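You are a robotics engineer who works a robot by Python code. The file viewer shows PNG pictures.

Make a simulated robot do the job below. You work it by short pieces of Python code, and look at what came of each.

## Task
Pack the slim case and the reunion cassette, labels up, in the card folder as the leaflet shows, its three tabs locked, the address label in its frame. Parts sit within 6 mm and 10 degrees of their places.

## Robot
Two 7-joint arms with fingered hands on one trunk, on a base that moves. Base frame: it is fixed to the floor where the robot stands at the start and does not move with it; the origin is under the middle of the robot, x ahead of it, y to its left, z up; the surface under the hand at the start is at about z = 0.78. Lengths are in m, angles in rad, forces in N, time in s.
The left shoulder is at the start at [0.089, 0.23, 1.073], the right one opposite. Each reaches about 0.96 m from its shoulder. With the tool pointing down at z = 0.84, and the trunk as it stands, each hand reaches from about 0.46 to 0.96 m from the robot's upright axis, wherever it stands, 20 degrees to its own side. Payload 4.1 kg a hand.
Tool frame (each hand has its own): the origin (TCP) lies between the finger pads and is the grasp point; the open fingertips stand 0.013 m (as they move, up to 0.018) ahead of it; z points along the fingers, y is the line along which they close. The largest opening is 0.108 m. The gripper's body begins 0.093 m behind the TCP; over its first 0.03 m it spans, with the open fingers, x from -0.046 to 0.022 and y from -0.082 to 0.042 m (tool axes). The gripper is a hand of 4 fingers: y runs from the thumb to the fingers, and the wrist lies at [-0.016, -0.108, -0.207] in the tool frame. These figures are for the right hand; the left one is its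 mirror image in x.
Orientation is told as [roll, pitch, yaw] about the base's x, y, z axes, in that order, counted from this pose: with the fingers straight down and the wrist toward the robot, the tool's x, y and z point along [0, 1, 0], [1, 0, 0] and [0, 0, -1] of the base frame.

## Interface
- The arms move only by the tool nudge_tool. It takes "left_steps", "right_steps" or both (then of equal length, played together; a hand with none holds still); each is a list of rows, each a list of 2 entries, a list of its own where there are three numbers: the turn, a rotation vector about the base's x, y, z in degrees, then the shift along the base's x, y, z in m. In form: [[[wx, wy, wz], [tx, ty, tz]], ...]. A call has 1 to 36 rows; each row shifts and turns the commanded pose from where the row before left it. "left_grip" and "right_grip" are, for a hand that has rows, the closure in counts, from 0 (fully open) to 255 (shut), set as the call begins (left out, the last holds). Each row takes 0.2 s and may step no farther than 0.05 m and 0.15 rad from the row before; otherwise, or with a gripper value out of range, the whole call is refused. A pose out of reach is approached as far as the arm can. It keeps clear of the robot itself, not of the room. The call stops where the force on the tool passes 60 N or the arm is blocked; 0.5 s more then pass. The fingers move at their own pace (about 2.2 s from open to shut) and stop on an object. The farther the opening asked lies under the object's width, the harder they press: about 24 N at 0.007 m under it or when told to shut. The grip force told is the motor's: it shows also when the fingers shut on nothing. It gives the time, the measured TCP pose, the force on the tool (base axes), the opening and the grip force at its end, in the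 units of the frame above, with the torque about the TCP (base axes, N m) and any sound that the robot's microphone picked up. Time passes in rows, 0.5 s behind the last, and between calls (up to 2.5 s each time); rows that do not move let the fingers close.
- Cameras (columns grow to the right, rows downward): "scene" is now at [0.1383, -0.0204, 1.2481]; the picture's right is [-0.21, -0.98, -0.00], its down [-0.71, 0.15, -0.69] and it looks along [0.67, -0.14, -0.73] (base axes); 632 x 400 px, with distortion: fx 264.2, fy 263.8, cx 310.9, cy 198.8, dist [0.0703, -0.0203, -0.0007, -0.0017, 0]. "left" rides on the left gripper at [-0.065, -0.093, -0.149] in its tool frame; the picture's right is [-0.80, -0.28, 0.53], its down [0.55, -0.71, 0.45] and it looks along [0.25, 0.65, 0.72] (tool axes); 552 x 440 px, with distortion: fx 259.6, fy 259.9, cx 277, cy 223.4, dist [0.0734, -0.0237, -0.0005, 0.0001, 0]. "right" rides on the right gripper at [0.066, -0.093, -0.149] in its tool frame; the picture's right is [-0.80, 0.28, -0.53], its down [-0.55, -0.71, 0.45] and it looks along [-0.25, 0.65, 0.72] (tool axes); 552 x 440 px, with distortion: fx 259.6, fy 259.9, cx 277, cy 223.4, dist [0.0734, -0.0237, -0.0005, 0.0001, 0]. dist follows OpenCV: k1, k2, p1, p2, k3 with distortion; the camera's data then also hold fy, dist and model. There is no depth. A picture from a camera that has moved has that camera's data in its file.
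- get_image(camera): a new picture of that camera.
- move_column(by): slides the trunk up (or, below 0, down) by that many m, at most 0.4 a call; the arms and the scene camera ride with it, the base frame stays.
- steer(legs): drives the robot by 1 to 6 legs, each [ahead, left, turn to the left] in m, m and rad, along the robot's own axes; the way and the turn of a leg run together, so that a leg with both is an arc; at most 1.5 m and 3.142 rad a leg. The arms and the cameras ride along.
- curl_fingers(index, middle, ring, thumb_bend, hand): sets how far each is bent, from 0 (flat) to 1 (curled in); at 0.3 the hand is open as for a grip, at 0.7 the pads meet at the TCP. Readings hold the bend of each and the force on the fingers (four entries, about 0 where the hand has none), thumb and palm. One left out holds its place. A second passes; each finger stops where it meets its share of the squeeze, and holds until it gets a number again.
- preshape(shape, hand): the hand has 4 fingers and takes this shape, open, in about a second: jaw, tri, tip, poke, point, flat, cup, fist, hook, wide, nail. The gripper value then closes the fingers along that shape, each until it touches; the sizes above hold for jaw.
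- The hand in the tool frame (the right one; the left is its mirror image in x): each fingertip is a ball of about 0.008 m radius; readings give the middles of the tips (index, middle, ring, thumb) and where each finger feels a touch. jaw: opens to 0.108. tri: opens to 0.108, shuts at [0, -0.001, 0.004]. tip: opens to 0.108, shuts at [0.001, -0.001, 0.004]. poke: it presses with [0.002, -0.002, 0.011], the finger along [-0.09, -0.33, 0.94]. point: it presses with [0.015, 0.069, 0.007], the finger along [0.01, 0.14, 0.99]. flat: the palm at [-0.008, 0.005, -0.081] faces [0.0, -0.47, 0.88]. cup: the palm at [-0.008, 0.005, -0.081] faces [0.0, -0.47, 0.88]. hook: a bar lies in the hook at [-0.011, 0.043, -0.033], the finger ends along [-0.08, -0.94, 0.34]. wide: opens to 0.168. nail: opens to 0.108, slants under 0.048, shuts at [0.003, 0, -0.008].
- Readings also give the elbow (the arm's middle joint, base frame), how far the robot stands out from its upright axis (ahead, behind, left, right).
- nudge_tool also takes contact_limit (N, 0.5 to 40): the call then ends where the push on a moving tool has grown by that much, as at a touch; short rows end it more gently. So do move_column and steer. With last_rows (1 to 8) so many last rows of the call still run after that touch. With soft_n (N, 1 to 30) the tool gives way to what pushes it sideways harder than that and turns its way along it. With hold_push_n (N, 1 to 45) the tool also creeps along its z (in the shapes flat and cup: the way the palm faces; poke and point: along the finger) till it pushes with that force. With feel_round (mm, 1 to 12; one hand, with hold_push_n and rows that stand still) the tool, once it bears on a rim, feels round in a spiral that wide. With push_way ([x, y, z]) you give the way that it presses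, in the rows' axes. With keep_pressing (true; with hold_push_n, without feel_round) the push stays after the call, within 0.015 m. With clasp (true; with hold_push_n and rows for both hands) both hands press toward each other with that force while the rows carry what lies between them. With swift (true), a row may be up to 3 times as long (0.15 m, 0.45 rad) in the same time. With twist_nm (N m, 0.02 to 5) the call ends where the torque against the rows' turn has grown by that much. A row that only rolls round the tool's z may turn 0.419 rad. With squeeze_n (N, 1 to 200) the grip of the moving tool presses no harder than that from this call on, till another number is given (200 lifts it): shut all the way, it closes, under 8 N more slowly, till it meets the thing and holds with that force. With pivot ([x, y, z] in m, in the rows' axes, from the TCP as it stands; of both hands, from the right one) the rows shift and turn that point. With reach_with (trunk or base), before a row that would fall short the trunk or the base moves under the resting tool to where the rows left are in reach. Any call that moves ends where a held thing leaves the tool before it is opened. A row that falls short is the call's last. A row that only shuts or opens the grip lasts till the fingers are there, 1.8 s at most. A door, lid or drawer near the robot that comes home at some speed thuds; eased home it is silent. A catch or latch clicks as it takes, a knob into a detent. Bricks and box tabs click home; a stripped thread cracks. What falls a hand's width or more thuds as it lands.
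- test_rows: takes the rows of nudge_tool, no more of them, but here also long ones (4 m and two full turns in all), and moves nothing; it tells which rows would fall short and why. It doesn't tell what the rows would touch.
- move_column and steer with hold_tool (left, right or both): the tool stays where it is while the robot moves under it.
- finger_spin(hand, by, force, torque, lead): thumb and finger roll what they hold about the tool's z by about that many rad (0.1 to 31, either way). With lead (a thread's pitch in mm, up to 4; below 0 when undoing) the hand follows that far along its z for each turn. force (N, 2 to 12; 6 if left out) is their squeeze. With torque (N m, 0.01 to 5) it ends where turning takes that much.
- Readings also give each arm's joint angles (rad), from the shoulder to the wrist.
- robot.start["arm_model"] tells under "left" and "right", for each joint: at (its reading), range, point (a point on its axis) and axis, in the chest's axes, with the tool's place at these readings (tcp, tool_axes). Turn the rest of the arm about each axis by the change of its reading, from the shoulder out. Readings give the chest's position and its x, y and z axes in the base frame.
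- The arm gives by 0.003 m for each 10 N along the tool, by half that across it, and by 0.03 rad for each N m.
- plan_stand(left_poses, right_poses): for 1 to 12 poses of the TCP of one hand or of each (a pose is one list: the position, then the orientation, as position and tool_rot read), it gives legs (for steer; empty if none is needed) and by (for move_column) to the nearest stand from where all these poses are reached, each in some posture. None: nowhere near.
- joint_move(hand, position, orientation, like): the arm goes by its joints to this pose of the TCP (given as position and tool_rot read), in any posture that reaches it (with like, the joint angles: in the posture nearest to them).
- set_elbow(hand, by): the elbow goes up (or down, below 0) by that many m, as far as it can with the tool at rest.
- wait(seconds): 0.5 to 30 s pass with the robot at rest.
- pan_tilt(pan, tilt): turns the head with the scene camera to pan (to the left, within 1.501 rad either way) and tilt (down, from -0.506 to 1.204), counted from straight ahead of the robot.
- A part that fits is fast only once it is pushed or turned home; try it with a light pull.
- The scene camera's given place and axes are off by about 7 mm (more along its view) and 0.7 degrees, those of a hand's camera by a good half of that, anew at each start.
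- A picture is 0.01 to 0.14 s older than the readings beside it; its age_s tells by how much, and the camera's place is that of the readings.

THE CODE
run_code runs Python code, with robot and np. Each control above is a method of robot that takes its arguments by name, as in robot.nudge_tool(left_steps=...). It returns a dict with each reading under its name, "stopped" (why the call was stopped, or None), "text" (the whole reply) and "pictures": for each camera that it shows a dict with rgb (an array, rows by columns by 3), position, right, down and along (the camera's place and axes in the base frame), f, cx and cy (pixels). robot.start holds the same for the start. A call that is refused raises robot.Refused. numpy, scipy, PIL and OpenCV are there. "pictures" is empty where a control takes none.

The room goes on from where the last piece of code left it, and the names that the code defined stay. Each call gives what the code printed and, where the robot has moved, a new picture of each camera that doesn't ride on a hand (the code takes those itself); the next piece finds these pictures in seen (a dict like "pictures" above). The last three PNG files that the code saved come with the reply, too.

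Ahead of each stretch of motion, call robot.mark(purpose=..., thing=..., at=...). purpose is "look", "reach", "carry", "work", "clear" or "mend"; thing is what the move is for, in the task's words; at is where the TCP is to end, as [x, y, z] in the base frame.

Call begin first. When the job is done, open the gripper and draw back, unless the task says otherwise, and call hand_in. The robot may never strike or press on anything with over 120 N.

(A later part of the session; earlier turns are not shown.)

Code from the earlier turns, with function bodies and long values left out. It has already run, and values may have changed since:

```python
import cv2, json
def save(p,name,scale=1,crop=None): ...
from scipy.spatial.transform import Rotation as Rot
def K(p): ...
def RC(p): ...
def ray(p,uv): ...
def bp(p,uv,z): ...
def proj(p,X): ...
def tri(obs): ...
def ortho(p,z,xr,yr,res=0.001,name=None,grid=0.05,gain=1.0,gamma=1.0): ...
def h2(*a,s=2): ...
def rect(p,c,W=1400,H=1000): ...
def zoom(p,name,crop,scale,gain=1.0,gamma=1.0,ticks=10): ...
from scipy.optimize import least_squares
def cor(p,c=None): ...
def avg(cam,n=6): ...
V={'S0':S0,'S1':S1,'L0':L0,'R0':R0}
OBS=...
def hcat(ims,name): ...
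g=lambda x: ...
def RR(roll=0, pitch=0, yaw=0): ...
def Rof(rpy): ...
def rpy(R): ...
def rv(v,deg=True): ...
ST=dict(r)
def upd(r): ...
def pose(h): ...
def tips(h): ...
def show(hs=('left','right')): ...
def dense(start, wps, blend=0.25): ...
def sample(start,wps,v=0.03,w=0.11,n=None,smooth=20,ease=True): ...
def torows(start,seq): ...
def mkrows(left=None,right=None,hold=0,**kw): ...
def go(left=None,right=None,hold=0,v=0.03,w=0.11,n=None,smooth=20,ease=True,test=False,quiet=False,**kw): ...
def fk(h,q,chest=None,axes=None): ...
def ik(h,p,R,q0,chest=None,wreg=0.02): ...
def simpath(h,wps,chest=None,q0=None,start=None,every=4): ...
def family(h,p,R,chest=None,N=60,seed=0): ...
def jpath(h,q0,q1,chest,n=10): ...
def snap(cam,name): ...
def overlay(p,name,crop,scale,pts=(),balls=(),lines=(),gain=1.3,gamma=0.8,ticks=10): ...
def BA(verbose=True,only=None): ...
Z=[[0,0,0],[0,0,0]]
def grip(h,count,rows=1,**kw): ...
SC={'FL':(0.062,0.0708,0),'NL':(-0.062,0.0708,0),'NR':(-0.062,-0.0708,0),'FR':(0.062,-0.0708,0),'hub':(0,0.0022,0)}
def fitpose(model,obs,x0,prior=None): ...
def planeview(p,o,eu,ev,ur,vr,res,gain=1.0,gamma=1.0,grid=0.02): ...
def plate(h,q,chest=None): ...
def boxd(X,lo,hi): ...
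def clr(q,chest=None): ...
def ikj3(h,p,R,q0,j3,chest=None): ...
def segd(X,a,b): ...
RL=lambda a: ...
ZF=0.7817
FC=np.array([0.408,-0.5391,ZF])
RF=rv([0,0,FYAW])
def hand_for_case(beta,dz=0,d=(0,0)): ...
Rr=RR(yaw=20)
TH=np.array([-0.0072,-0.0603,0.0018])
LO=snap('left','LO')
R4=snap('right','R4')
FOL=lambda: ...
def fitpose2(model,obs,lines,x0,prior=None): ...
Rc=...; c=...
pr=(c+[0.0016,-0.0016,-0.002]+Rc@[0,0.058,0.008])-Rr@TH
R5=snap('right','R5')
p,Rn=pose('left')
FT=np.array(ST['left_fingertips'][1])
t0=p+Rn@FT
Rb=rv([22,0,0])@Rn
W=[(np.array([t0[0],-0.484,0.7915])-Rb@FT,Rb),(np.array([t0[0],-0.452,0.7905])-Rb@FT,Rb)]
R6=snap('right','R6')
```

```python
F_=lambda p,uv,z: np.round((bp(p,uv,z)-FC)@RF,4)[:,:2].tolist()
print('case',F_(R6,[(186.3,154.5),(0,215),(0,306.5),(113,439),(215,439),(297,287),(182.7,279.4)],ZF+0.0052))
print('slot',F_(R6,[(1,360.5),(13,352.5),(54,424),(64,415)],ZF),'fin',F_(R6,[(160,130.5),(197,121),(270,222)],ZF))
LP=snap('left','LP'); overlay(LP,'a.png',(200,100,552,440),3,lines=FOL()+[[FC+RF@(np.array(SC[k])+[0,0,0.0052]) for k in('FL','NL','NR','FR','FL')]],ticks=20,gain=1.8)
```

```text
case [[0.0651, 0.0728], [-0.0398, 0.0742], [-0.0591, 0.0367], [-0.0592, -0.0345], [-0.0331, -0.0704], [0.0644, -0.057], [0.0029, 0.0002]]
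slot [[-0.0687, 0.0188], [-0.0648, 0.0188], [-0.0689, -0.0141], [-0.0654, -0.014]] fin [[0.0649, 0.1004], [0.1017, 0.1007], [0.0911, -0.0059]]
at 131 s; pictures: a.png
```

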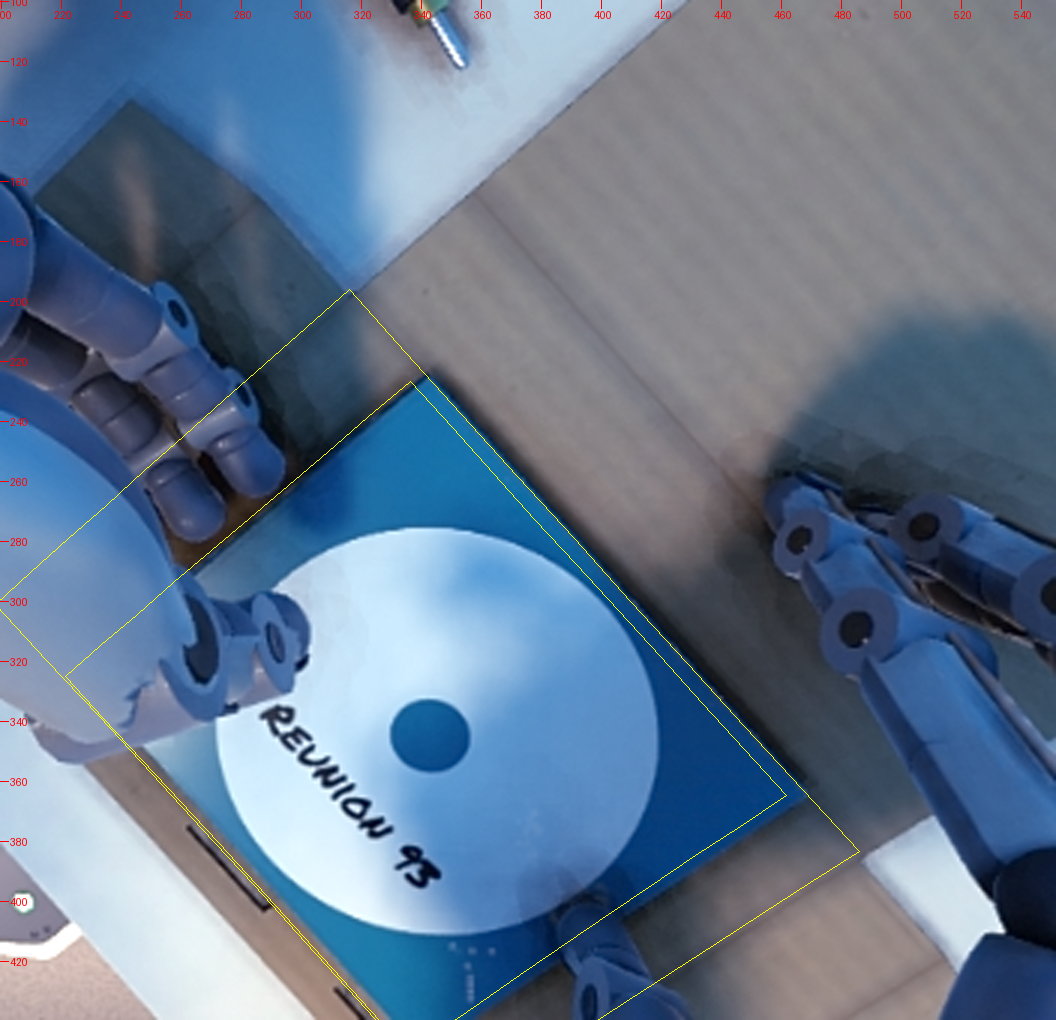

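```python
Rr=rv([0,3.5,0])@RR(yaw=-1); FI=np.array([-0.0005,0.0615,0.0048])
p,Rn=pose('right')
tgt=lambda x,z,y=-0.541: np.array([x,y,z])-Rr@FI
robot.mark(purpose='work',thing='slim case',at=tgt(0.477,0.791).tolist())
go(right=[(p+[0,0,0.009],Rn),(tgt(0.497,0.799),Rr),(tgt(0.488,0.7912),Rr)],v=0.012,w=0.09,right_grip=0,quiet=True)
go(right=[(tgt(0.4775,0.7912),Rr)],v=0.003,ease=False,hold=1)
LP=snap('left','LP'); overlay(LP,'a.png',(200,100,552,440),3,lines=FOL()+[[FC+RF@(np.array(SC[k])+[0,0,0.0052]) for k in('FL','NL','NR','FR','FL')]],ticks=20,gain=1.8)
```

```text
t 134.6 stopped None base [-0.1064, -0.5288, -0.007] chest [-0.1031, -0.5286, 1.1948]
right pos [0.4164, -0.5381, 0.8001] rpy [ 0.1  3.5 -1. ] F [0.5, 0.5, 0.1] M [0.0, 0.03, -0.01] w 0.1045 gf 0.0 jaw
   elbow [0.1615, -0.8152, 0.8686] q [0.48, 0.222, -0.944, 1.993, -0.003, -1.785, 1.101] ff [0.1, 0.0, 0.0, 0.0, 0.0, 0.0]
   tips [[0.4776, -0.5303, 0.7918], [0.4768, -0.5501, 0.7916], [0.4778, -0.5658, 0.7968], [0.3553, -0.5441, 0.8013]]
  >> left_touch: [-, [0.0099, 0.0417, -0.0011], -, -]
  >> right joints allow a turn about the tool's z of: [0.524, -3.316]
at 135 s; pictures: scene, a.png
```

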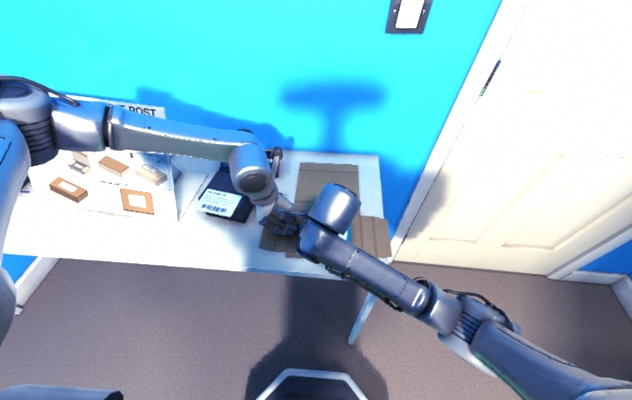

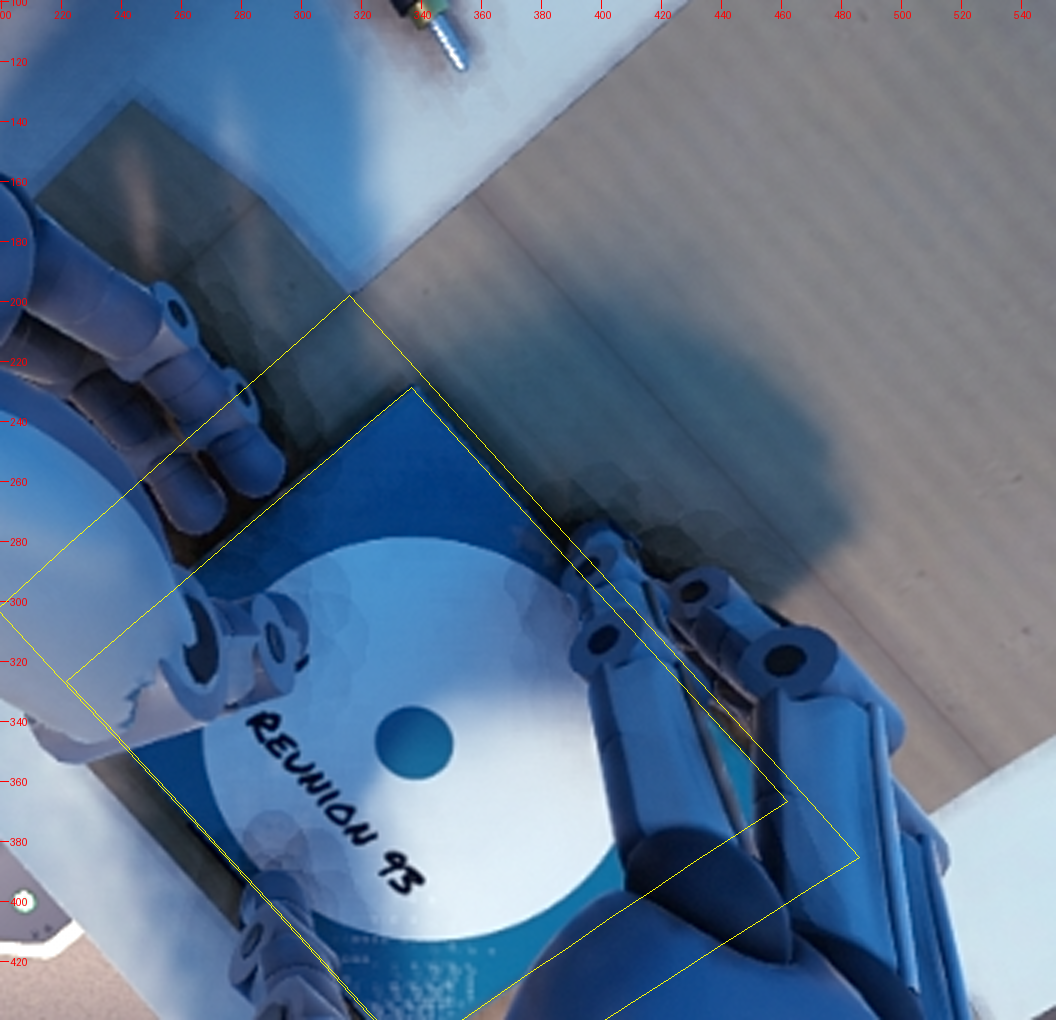

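```python
robot.mark(purpose='reach',thing='reunion cassette',at=[0.651,-0.286,0.797])
pl,Rl=pose('left'); p,Rn=pose('right')
WL=[(pl+[0,0.003,0.03],Rl),((0.45,-0.44,0.92),rv([-15,0,0])@RR(yaw=70)),((0.60,-0.32,0.925),RR(yaw=15)),((0.645,-0.29,0.885),RR(yaw=4))]
WR=[(p+[0.006,0,0.03],Rn),((0.44,-0.68,0.88),RR(yaw=40)),((0.46,-0.78,0.89),RR(yaw=80))]
go(left=WL,right=WR,v=0.035,w=0.12,left_grip=0)
upd(robot.preshape(shape='wide',hand='left'))
S17=snap('scene','S17'); LQ=snap('left','LQ'); R7=snap('right','R7')
zoom(LQ,'b.png',(100,100,552,440),3,gain=1.6,gamma=0.8,ticks=20); overlay(R7,'c.png',(60,60,400,340),4,lines=FOL()+[[FC+RF@(np.array(SC[k])+[0,0,0.0052]) for k in('FL','NL','NR','FR','FL')]],ticks=20)
```

```text
t 139.2 stopped None base [-0.1063, -0.5288, -0.007] chest [-0.1023, -0.5298, 1.1927]
left pos [0.6462, -0.2887, 0.882] rpy [0.2 0.1 3.8] F [0.2, -0.7, 0.0] M [-0.03, -0.05, -0.01] w 0.1049 gf 0.0 jaw
   elbow [0.3112, -0.0995, 1.2618] q [1.553, 0.944, -1.833, 1.342, -1.901, 0.693, -2.058] ff [0.1, 0.0, 0.1, 0.0, 0.1, 0.0]
   tips [[0.7085, -0.2935, 0.8788], [0.7063, -0.2744, 0.8777], [0.706, -0.2573, 0.8819], [0.585, -0.2867, 0.879]]
right pos [0.4577, -0.7795, 0.8878] rpy [-0.2  0.  80.2] F [-0.3, -0.4, 0.4] M [-0.01, 0.0, 0.02] w 0.1045 gf 0.2 jaw
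   elbow [0.1587, -1.0607, 1.0322] q [0.569, 0.977, -0.466, 1.991, 1.543, -1.326, -0.585] ff [0.0, 0.1, 0.0, 0.0, 0.0, 0.0]
   tips [[0.4595, -0.7174, 0.8832], [0.4789, -0.7213, 0.883], [0.4945, -0.723, 0.8884], [0.4542, -0.8408, 0.8853]]
  >> left joints allow a turn about the tool's z of: [0.349, -1.92]
  >> right joints allow a turn about the tool's z of: [1.92, -2.967]
at 140 s; pictures: scene, b.png, c.png
```

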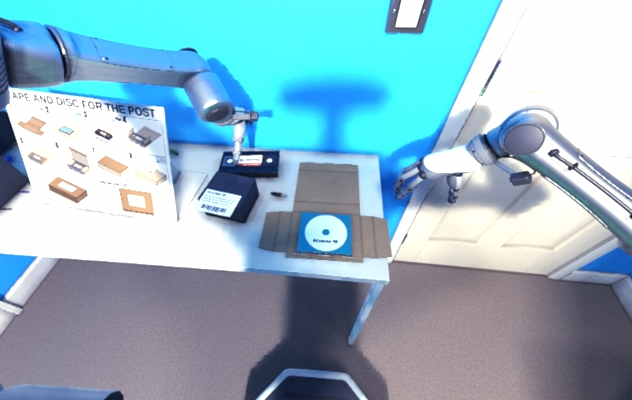

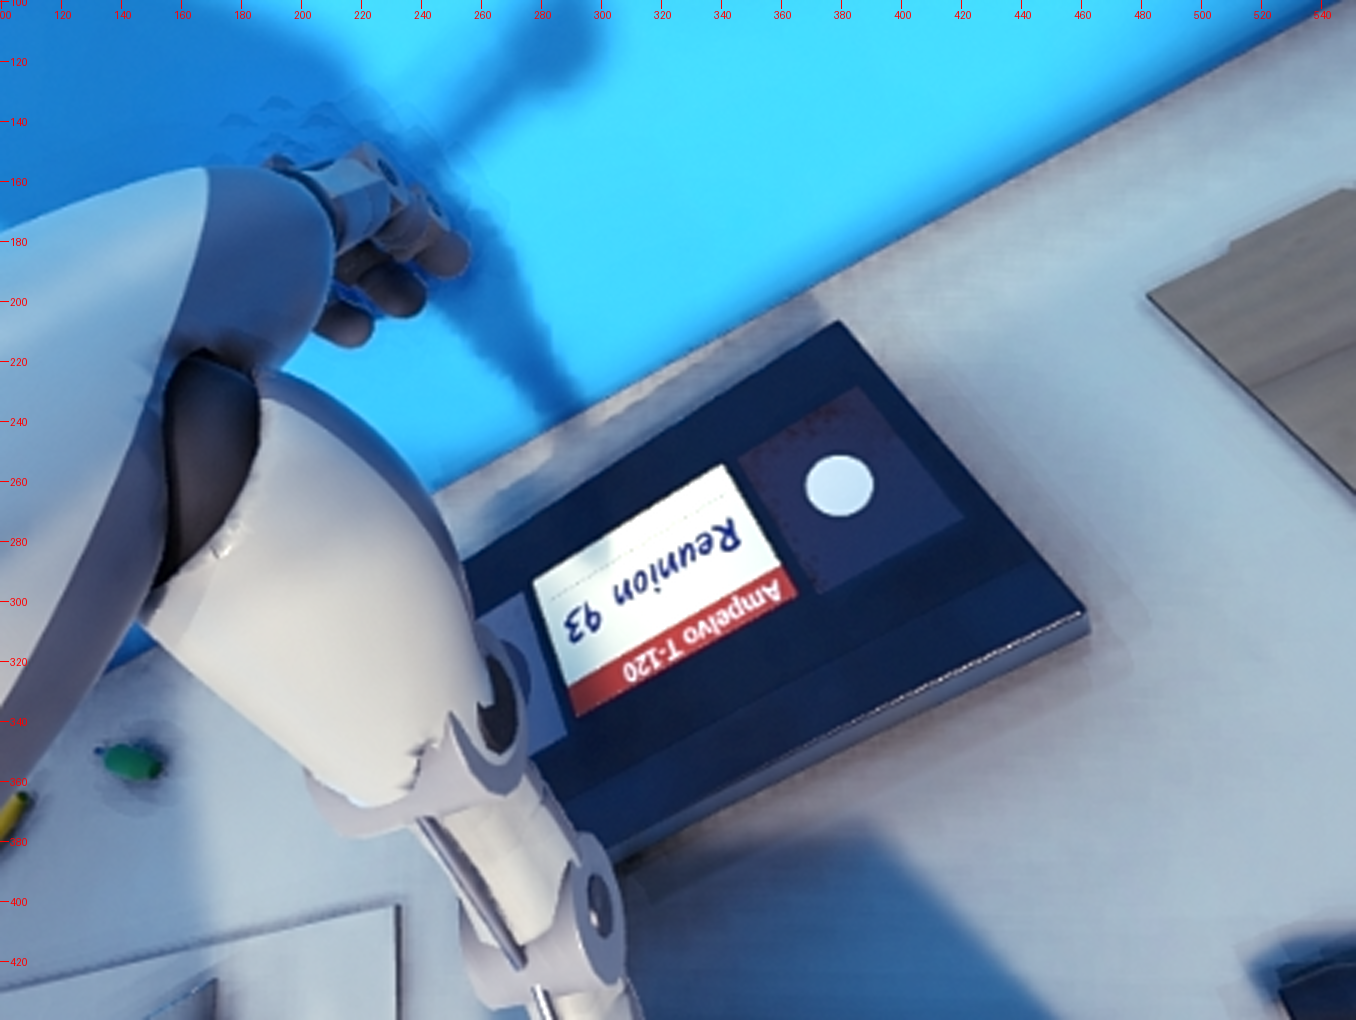

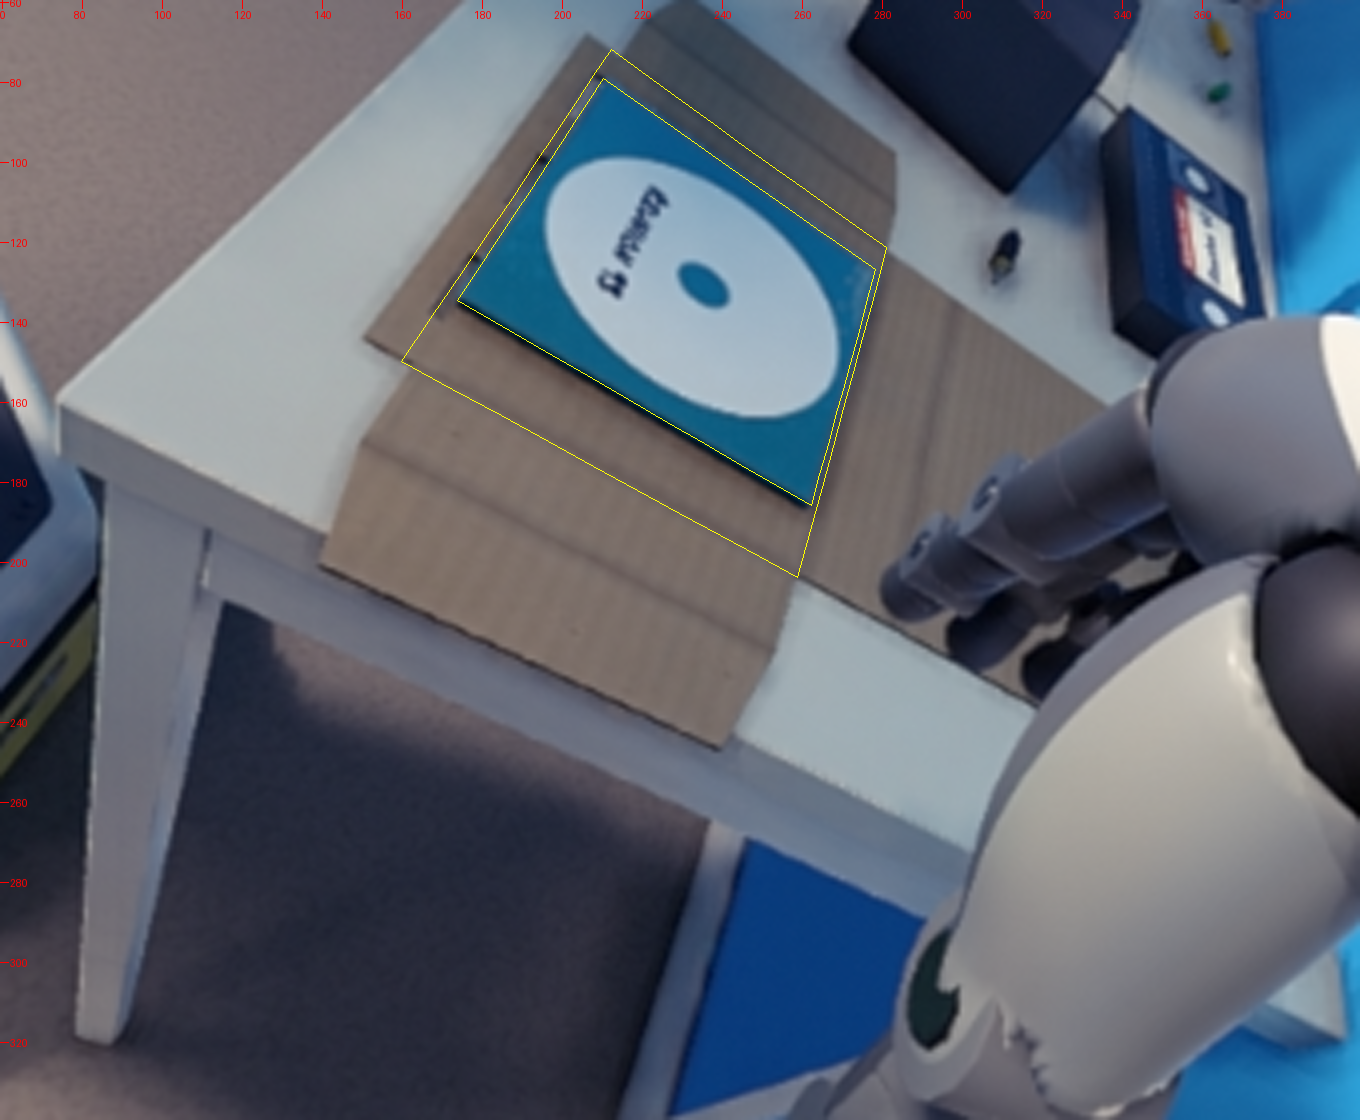

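```python
show('left')
OBS['reelR']['LQ']=(379,261.3); OBS['clabFL']['LQ']=(277,292.5); OBS['clabFR']['LQ']=(340.5,254); OBS['casFR']['LQ']=(379,206.3); OBS['foot']['LQ']=(231.5,401); OBS['n_fFL']['LQ']=(482,197.7)
P=BA(only=['reelL','reelR','clabFL','clabFR','casFL','casFR','foot','n_fFL','n_lipR','n_inFR','n_flapFL','n_alabFR'])
LQ=V['LQ']
A=bp(LQ,[(379,206.3),(461,302),(255,286.3),(305,383),(277,292.5),(340.5,254),(365,297.5),(291.5,338.3),(379,261.3)],0.805); print(np.round(A[:,:2],4))
for e in(A[2]-A[0],A[3]-A[1],A[4]-A[5],A[7]-A[6]): print(np.degrees(np.arctan2(e[1],e[0]))-90)
print(np.linalg.norm(A[0]-A[1]),'wall',bp(LQ,[(243,264),(530,106)],0.78))
```

```text
t 140.1 stopped None base [-0.1063, -0.5288, -0.007] chest [-0.1023, -0.5298, 1.1927]
left pos [0.6462, -0.2888, 0.8821] rpy [0.2 0.1 3.8] F [-0.1, 0.6, -0.2] M [-0.01, -0.01, -0.02] w 0.1653 gf 0.0 wide
   elbow [0.3112, -0.0995, 1.2618] q [1.553, 0.944, -1.833, 1.344, -1.902, 0.693, -2.056] ff [0.1, 0.1, 0.0, 0.1, 0.1, 0.1]
   tips [[0.7351, -0.2911, 0.9001], [0.7341, -0.2737, 0.8979], [0.7332, -0.2561, 0.9014], [0.5551, -0.285, 0.8978]]
{'scene': array([ 0.0036,  0.0017, -0.0077, -0.0052,  0.0023,  0.0128]), 'left': array([ 0.0009, -0.0024,  0.0019,  0.0018, -0.0078,  0.0006]), 'right': array([-0.0027,  0.0052, -0.0003, -0.0035,  0.001 , -0.0055])} cost 65.2915030977764
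reelL [ 0.6503 -0.2216  0.8054] {'L0': [-0.3, 0.4], 'R0': [0.3, 0.1], 'S0': [-0.0, -0.1], 'S1': [0.0, -0.5], 'R1': [-0.2, 0.2], 'S2': [0.7, 0.3]}
reelR [ 0.6591 -0.3491  0.8065] {'R0': [0.5, -0.1], 'S0': [0.0, -0.1], 'R1': [-0.2, -0.2], 'S2': [-0.2, -0.1], 'LQ': [0.1, 0.2]}
clabFL [ 0.6775 -0.2453  0.8061] {'L0': [-0.2, -0.1], 'R0': [0.4, 0.4], 'S0': [0.2, 0.5], 'S1': [0.3, -0.5], 'LQ': [-0.3, 0.4]}
clabFR [ 0.6813 -0.3221  0.8083] {'R0': [0.4, -0.1], 'S0': [-0.0, 0.2], 'LQ': [-0.1, 0.2]}
casFL [ 0.6957 -0.1898  0.8048] {'L0': [-0.0, 0.2], 'R0': [0.2, -0.1]}
casFR [ 0.7068 -0.3737  0.8089] {'R0': [-0.0, 0.8], 'S0': [0.1, -0.6], 'LQ': [-0.3, 0.0]}
foot [ 0.6091 -0.1542  0.7825] {'L0': [0.2, 0.6], 'R0': [-0.2, -0.2], 'LQ': [0.1, -0.7]}
n_fFL [ 0.6818 -0.4458  0.7819] {'LN': [0.0, 0.1], 'S15': [-0.3, -0.2], 'LQ': [-0.0, -0.0]}
n_lipR [ 0.3285 -0.6362  0.7818] {'R3': [-0.2, -0.3], 'LN': [0.4, -0.2], 'S15': [0.1, -0.0]}
n_inFR [ 0.4722 -0.6382  0.7808] {'R3': [0.4, 0.0], 'LN': [-0.2, -0.1], 'S15': [0.6, 0.2]}
n_flapFL [ 0.4674 -0.3678  0.7814] {'LN': [0.0, 0.0], 'S15': [-0.0, -0.0]}
n_alabFR [ 0.4656 -0.3129  0.8567] {'LN': [-0.0, -0.1], 'S15': [0.3, 0.2]}
known [[-0.6, -1.4], [-0.5, -1.0], [-0.8, -1.3], [1.3, -0.6], [1.3, 0.3], [1.8, 0.5], [-0.9, -0.2], [-1.2, 0.6]]
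[[ 0.7092 -0.3741]
 [ 0.6086 -0.3822]
 [ 0.6974 -0.2204]
 [ 0.596  -0.2503]
 [ 0.6783 -0.2452]
 [ 0.6832 -0.3217]
 [ 0.6371 -0.3246]
 [ 0.6315 -0.2484]
 [ 0.66   -0.349 ]]
4.380010142037264
5.480527164834783
3.6840110988896555
4.245950260648527
0.10092110904630634 wall [[ 0.75182809 -0.19262325  0.78      ]
 [ 0.74105704 -0.52479423  0.78      ]]
at 140 s; pictures: none, as the robot has not moved
```

```python
Rg=RR(yaw=4.2); pg=np.array([0.651,-0.2855,0.7965])-Rg@[0.007,0,0]
go(left=[(pg+[0,0,0.06],Rg),(pg+[0,0,0.025],Rg)],left_grip=68,v=0.016,quiet=True)
go(left=[(pg,Rg)],v=0.005,contact_limit=4,ease=False)
r=grip('left',255,rows=1,squeeze_n=12); print(ST['left_fingertips'])
LR=snap('left','LR'); zoom(LR,'b.png',(150,100,552,440),3,gain=1.6,gamma=0.8,ticks=20)
```

```text
t 143.5 stopped None base [-0.1063, -0.5288, -0.007] chest [-0.1022, -0.5298, 1.1927]
left pos [0.6514, -0.2936, 0.7983] rpy [ 0.4 -0.1  4.3] F [-0.5, 0.5, -0.3] M [0.04, 0.03, 0.0] w 0.1234 gf 0.0 wide
   elbow [0.3292, -0.1191, 1.2066] q [1.429, 0.833, -1.838, 1.215, -2.012, 0.614, -1.976] ff [0.0, 0.0, 0.0, 0.0, 0.0, 0.0]
   tips [[0.7206, -0.2961, 0.7989], [0.7192, -0.2776, 0.7983], [0.7192, -0.2619, 0.8022], [0.5833, -0.2907, 0.8005]]
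  >> left joints allow a turn about the tool's z of: [0.175, -1.745]
t 144.8 stopped None base [-0.1063, -0.5288, -0.007] chest [-0.1022, -0.53, 1.1927]
left pos [0.6514, -0.2936, 0.7986] rpy [ 0.4 -0.2  4.3] F [-1.3, 0.2, 1.2] M [-0.01, 0.03, 0.02] w 0.1046 gf 12.2 wide
   elbow [0.3292, -0.1191, 1.2066] q [1.429, 0.833, -1.838, 1.216, -2.014, 0.616, -1.974] ff [0.1, 0.9, 0.7, 0.0, 2.7, 0.0]
   tips [[0.7123, -0.2988, 0.795], [0.7065, -0.28, 0.7944], [0.705, -0.2625, 0.7999], [0.5875, -0.2906, 0.7974]]
  >> left_mean force: [0.36, 0.28, 0.47]
  >> left_touch: [-, [0.0101, 0.049, 0.0048], [0.0279, 0.0491, -0.0005], [0.0067, -0.0544, -0.0063]]
  >> right_mean force: [-0.3, 0.14, 0.02]
  >> left joints allow a turn about the tool's z of: [0.175, -1.745]
[[-0.0098, 0.0603, 0.0037], [0.0094, 0.056, 0.0044], [0.027, 0.0558, -0.0009], [0.0078, -0.0635, 0.0011]]
at 145 s; pictures: scene, b.png
```

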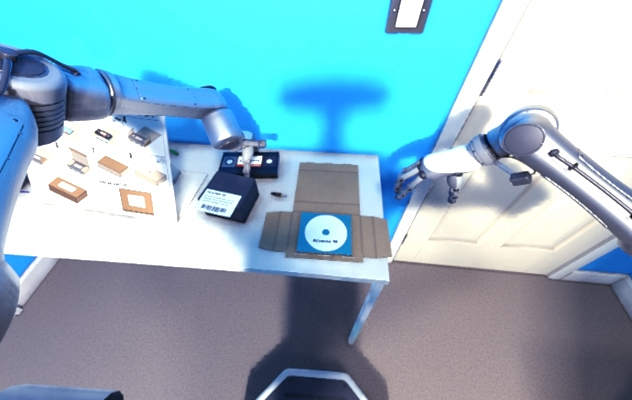

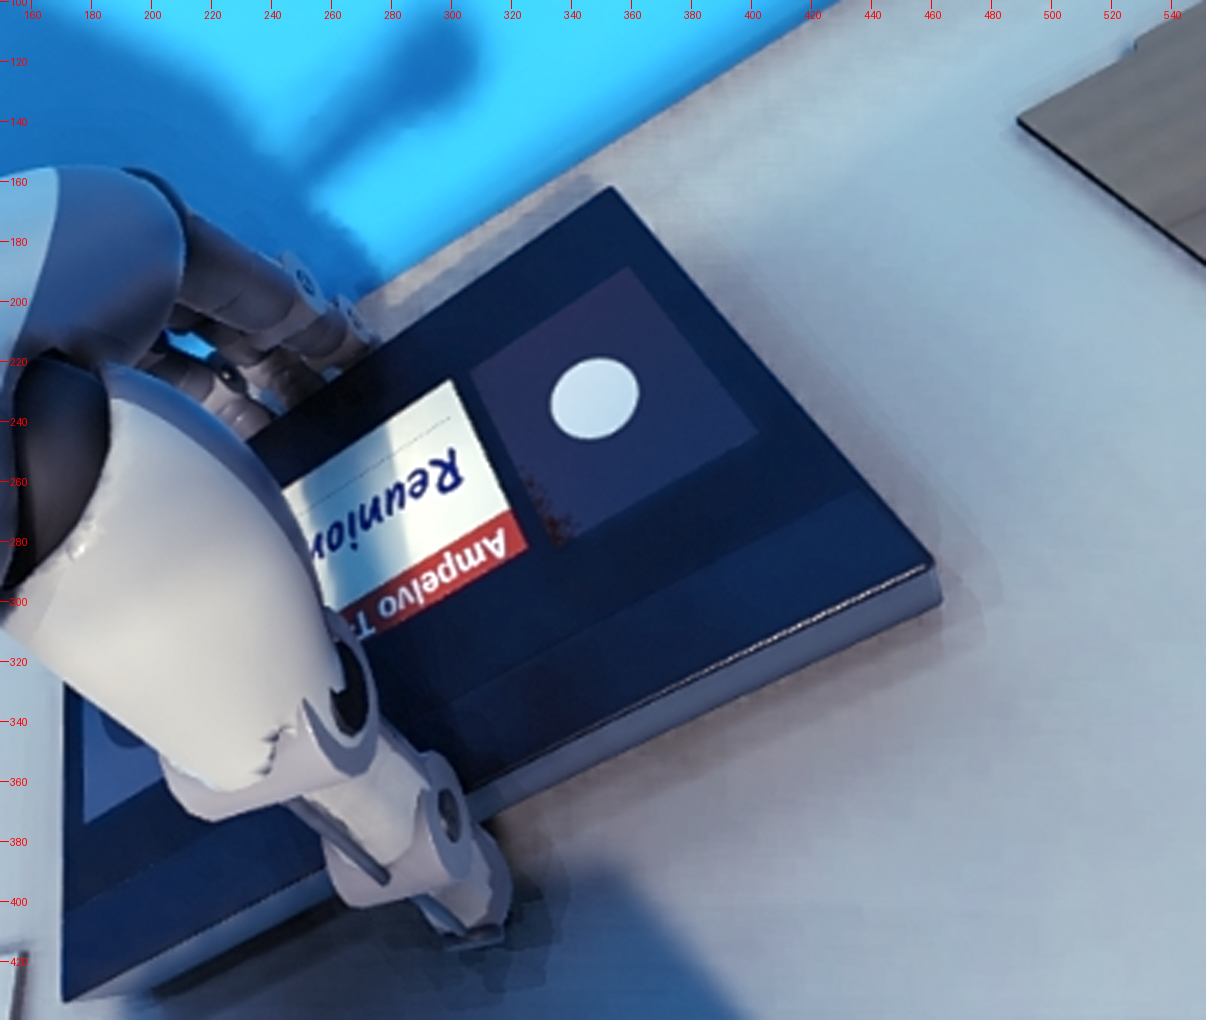

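```python
r=upd(robot.wait(seconds=0.8)); show('left'); print(ST['left_fingertips'],ST['left_bend'])
```

```text
t 145.6 stopped None base [-0.1063, -0.5288, -0.007] chest [-0.1024, -0.53, 1.1927]
left pos [0.6523, -0.2921, 0.7987] rpy [0.5 0.1 4.3] F [0.9, 1.0, 1.7] M [0.07, 0.2, -0.01] w 0.1026 gf 11.9 wide
   elbow [0.329, -0.1226, 1.207] q [1.429, 0.833, -1.838, 1.213, -2.0, 0.618, -1.986] ff [6.2, 5.5, 2.4, 0.0, 13.9, 0.0]
   tips [[0.709, -0.2969, 0.793], [0.7074, -0.2785, 0.7943], [0.7059, -0.261, 0.7997], [0.5911, -0.2893, 0.7966]]
  >> left_mean force: [0.02, -0.32, 1.37]
  >> left_touch: [[-0.0087, 0.0498, -0.0049], [0.0097, 0.0503, 0.0043], [0.0273, 0.0501, 0.0002], [0.0055, -0.0533, -0.0057]]
  >> right_mean force: [-0.02, -0.1, 0.5]
[[-0.0091, 0.0562, 0.0055], [0.0094, 0.056, 0.0044], [0.027, 0.0558, -0.0009], [0.0074, -0.0608, 0.0023]] [0.34, 0.35, 0.35, 0.27]
at 146 s; pictures: scene
```

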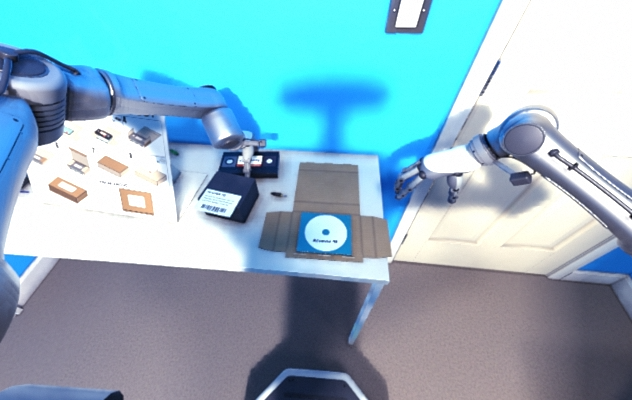

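```python
robot.mark(purpose='carry',thing='reunion cassette',at=[0.408,-0.532,0.806])
p,Rn=pose('left')
go(left=[(p+[-0.003,0,0.022],Rg)],v=0.01,hold=2); print(ST['left_fingertips'])
LS=snap('left','LS')
WL=[((0.635,-0.46,0.835),RR(yaw=12)),((0.52,-0.53,0.84),RR(yaw=95)),((0.41,-0.532,0.83),RR(yaw=179.1))]
go(left=WL,v=0.035,w=0.125,test=True)
upd(robot.wait(seconds=1)); LT=snap('left','LT'); show('left'); print(ST['left_fingertips'])
a=zoom(LS,'a.png',(230,150,480,430),3,gain=1.6,gamma=0.8); b=zoom(LT,'a.png',(230,150,480,430),3,gain=1.6,gamma=0.8); hcat([a,b],'a.png')
def shift(a,b,box):
    A=cv2.cvtColor(a['rgb'].astype(np.float32),cv2.COLOR_RGB2GRAY)[box[1]:box[3],box[0]:box[2]]; B=cv2.cvtColor(b['rgb'].astype(np.float32),cv2.COLOR_RGB2GRAY)[box[1]:box[3],box[0]:box[2]]
    w=np.eye(2,3,dtype=np.float32); _,w=cv2.findTransformECC(A,B,w,cv2.MOTION_TRANSLATION); return np.round(w[:,2],2)
print(shift(LR,LS,(325,210,375,255)),shift(LS,LT,(325,210,375,255)),shift(LS,LT,(270,235,320,300)))
```

```text
t 147.5 stopped None base [-0.1063, -0.5287, -0.007] chest [-0.1014, -0.5287, 1.1928]
left pos [0.6479, -0.292, 0.8201] rpy [-0.4 -0.2  3.8] F [-0.1, -0.1, -2.1] M [-0.02, -0.03, -0.05] w 0.1026 gf 11.6 wide
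   elbow [0.3256, -0.1141, 1.2246] q [1.477, 0.869, -1.862, 1.272, -1.988, 0.614, -1.967] ff [5.9, 5.6, 2.1, 0.1, 12.8, 0.1]
   tips [[0.7046, -0.2974, 0.8148], [0.7032, -0.2789, 0.8158], [0.7018, -0.2613, 0.821], [0.5867, -0.2887, 0.8176]]
  >> left_mean force: [0.14, -0.09, -2.02]
  >> left_touch: [[-0.0089, 0.051, -0.0061], [0.0105, 0.0498, 0.0037], [0.0277, 0.05, 0.0], [0.0056, -0.0523, -0.005]]
  >> right_mean force: [0.06, -0.32, 0.2]
  >> left joints allow a turn about the tool's z of: [0.175, -1.745]
[[-0.0091, 0.0562, 0.0055], [0.0094, 0.056, 0.0044], [0.027, 0.0558, -0.0009], [0.0074, -0.0608, 0.0023]]
31 rows: every row is in reach
left fingertips at the last pose, as now bent (base frame): [[0.355, -0.522, 0.827], [0.355, -0.541, 0.828], [0.354, -0.558, 0.832], [0.472, -0.54, 0.829]]
t 148.5 stopped None base [-0.1063, -0.5288, -0.007] chest [-0.1014, -0.5287, 1.1928]
left pos [0.6479, -0.2919, 0.8202] rpy [-0.4 -0.2  3.8] F [0.0, -0.1, -1.4] M [0.0, -0.02, -0.01] w 0.1026 gf 12.2 wide
   elbow [0.3256, -0.1141, 1.2246] q [1.477, 0.869, -1.862, 1.272, -1.988, 0.614, -1.967] ff [5.9, 5.6, 2.2, 0.0, 13.0, 0.0]
   tips [[0.7046, -0.2973, 0.8149], [0.7032, -0.2788, 0.8159], [0.7018, -0.2612, 0.8211], [0.5867, -0.2886, 0.8177]]
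  >> left_mean force: [-0.18, 0.01, -2.19]
  >> left_touch: [[-0.0091, 0.0501, -0.0056], [0.0092, 0.0493, 0.0047], [0.027, 0.05, -0.0001], [0.006, -0.0531, -0.0053]]
  >> right_mean force: [-0.2, -0.2, -0.21]
[[-0.0091, 0.0562, 0.0055], [0.0094, 0.056, 0.0044], [0.027, 0.0558, -0.0009], [0.0074, -0.0608, 0.0023]]
[-1.44 -2.31] [0.33 0.35] [0.18 0.04]
at 148 s; pictures: scene, a.png
```

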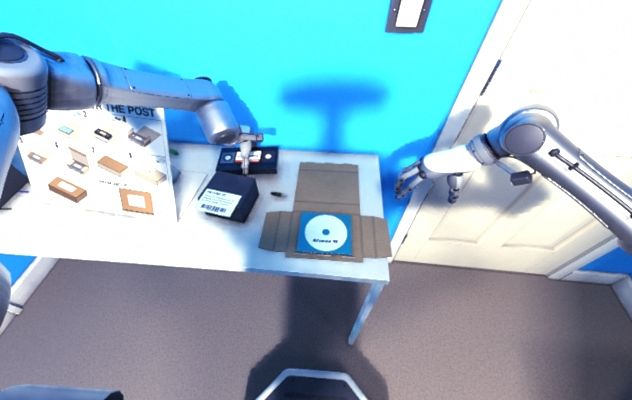

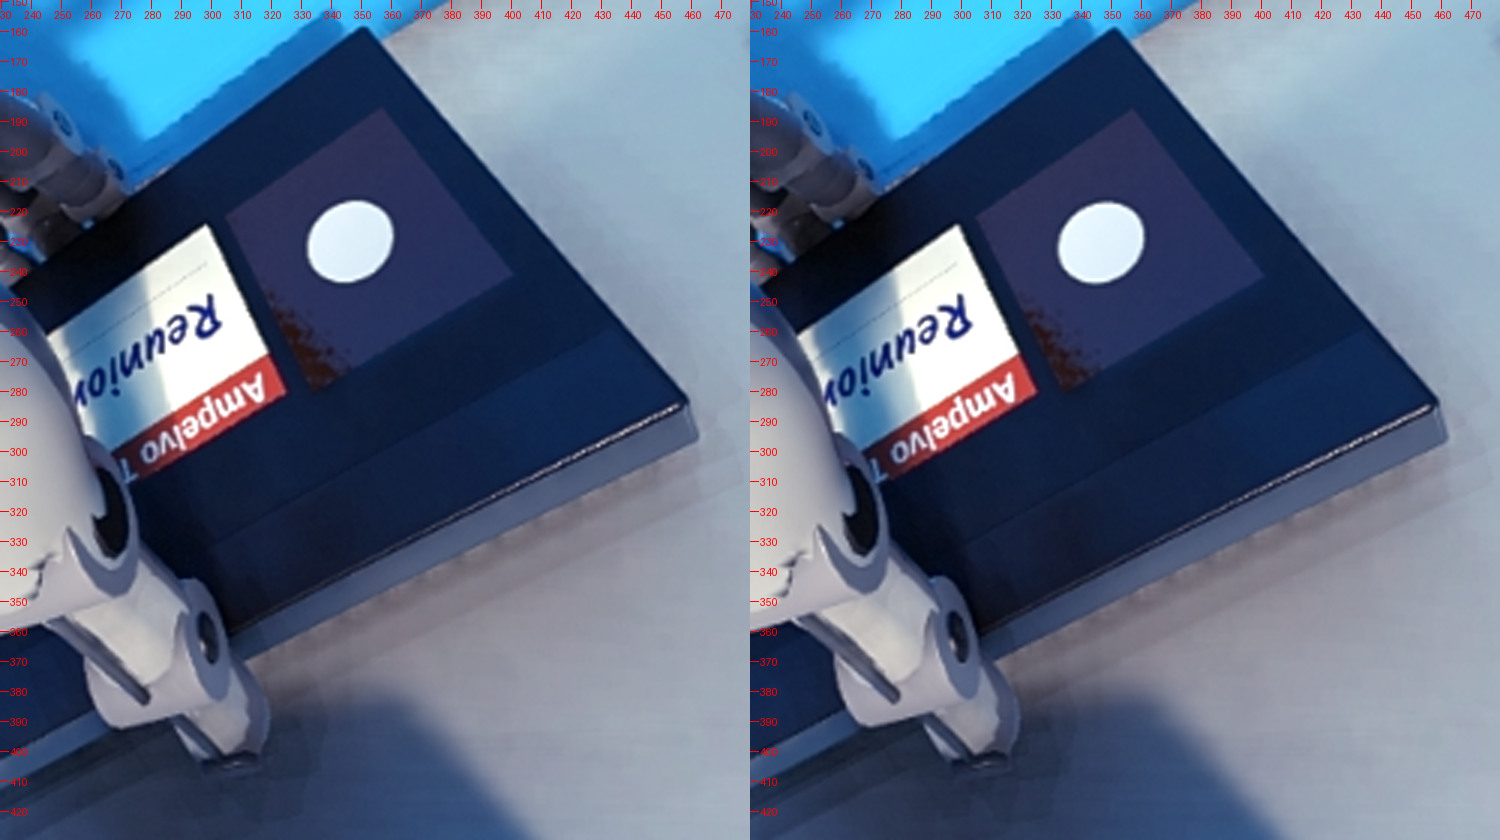

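```python
WL=[((0.635,-0.46,0.835),RR(yaw=12)),((0.52,-0.53,0.838),RR(yaw=95)),((0.409,-0.532,0.823),RR(yaw=179.1))]
go(left=WL,v=0.035,w=0.13); print(ST['left_fingertips'])
LU=snap('left','LU'); R8=snap('right','R8'); S18=snap('scene','S18')
ln=FOL()+[[FC+RF@(np.array(SC[k])+[0,0,0.0052]) for k in('FL','NL','NR','FR','FL')]]
overlay(LU,'a.png',(150,100,552,440),3,lines=ln,ticks=20,gain=1.6); overlay(R8,'b.png',(120,20,340,260),5,lines=ln,ticks=10,gain=1.6); zoom(S18,'c.png',(250,150,410,280),7)
```

```text
t 155.7 stopped None base [-0.1063, -0.5287, -0.007] chest [-0.1013, -0.5304, 1.1955]
left pos [0.4075, -0.5323, 0.8252] rpy [-2.00e-01 -1.00e-01  1.79e+02] F [0.5, 0.7, -2.0] M [-0.02, 0.01, 0.02] w 0.0994 gf 12.1 wide
   elbow [0.3552, -0.2672, 1.1163] q [1.306, 0.387, -1.513, 1.105, -1.138, 1.621, 0.899] ff [5.4, 4.7, 2.1, 0.1, 12.2, 0.0]
   tips [[0.3523, -0.5225, 0.8205], [0.3531, -0.5412, 0.8213], [0.3522, -0.5575, 0.8247], [0.4682, -0.5407, 0.8228]]
  >> left_touch: [[-0.0089, 0.0494, -0.0053], [0.0112, 0.0502, 0.0036], [0.0274, 0.05, 0.0006], [0.0059, -0.0535, -0.0057]]
  >> left joints allow a turn about the tool's z of: [5.934, -1.745]
[[-0.0089, 0.0554, 0.0048], [0.0098, 0.0542, 0.0039], [0.0261, 0.0549, 0.0005], [0.0074, -0.0608, 0.0023]]
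at 156 s; pictures: scene, a.png, b.png, c.png
```

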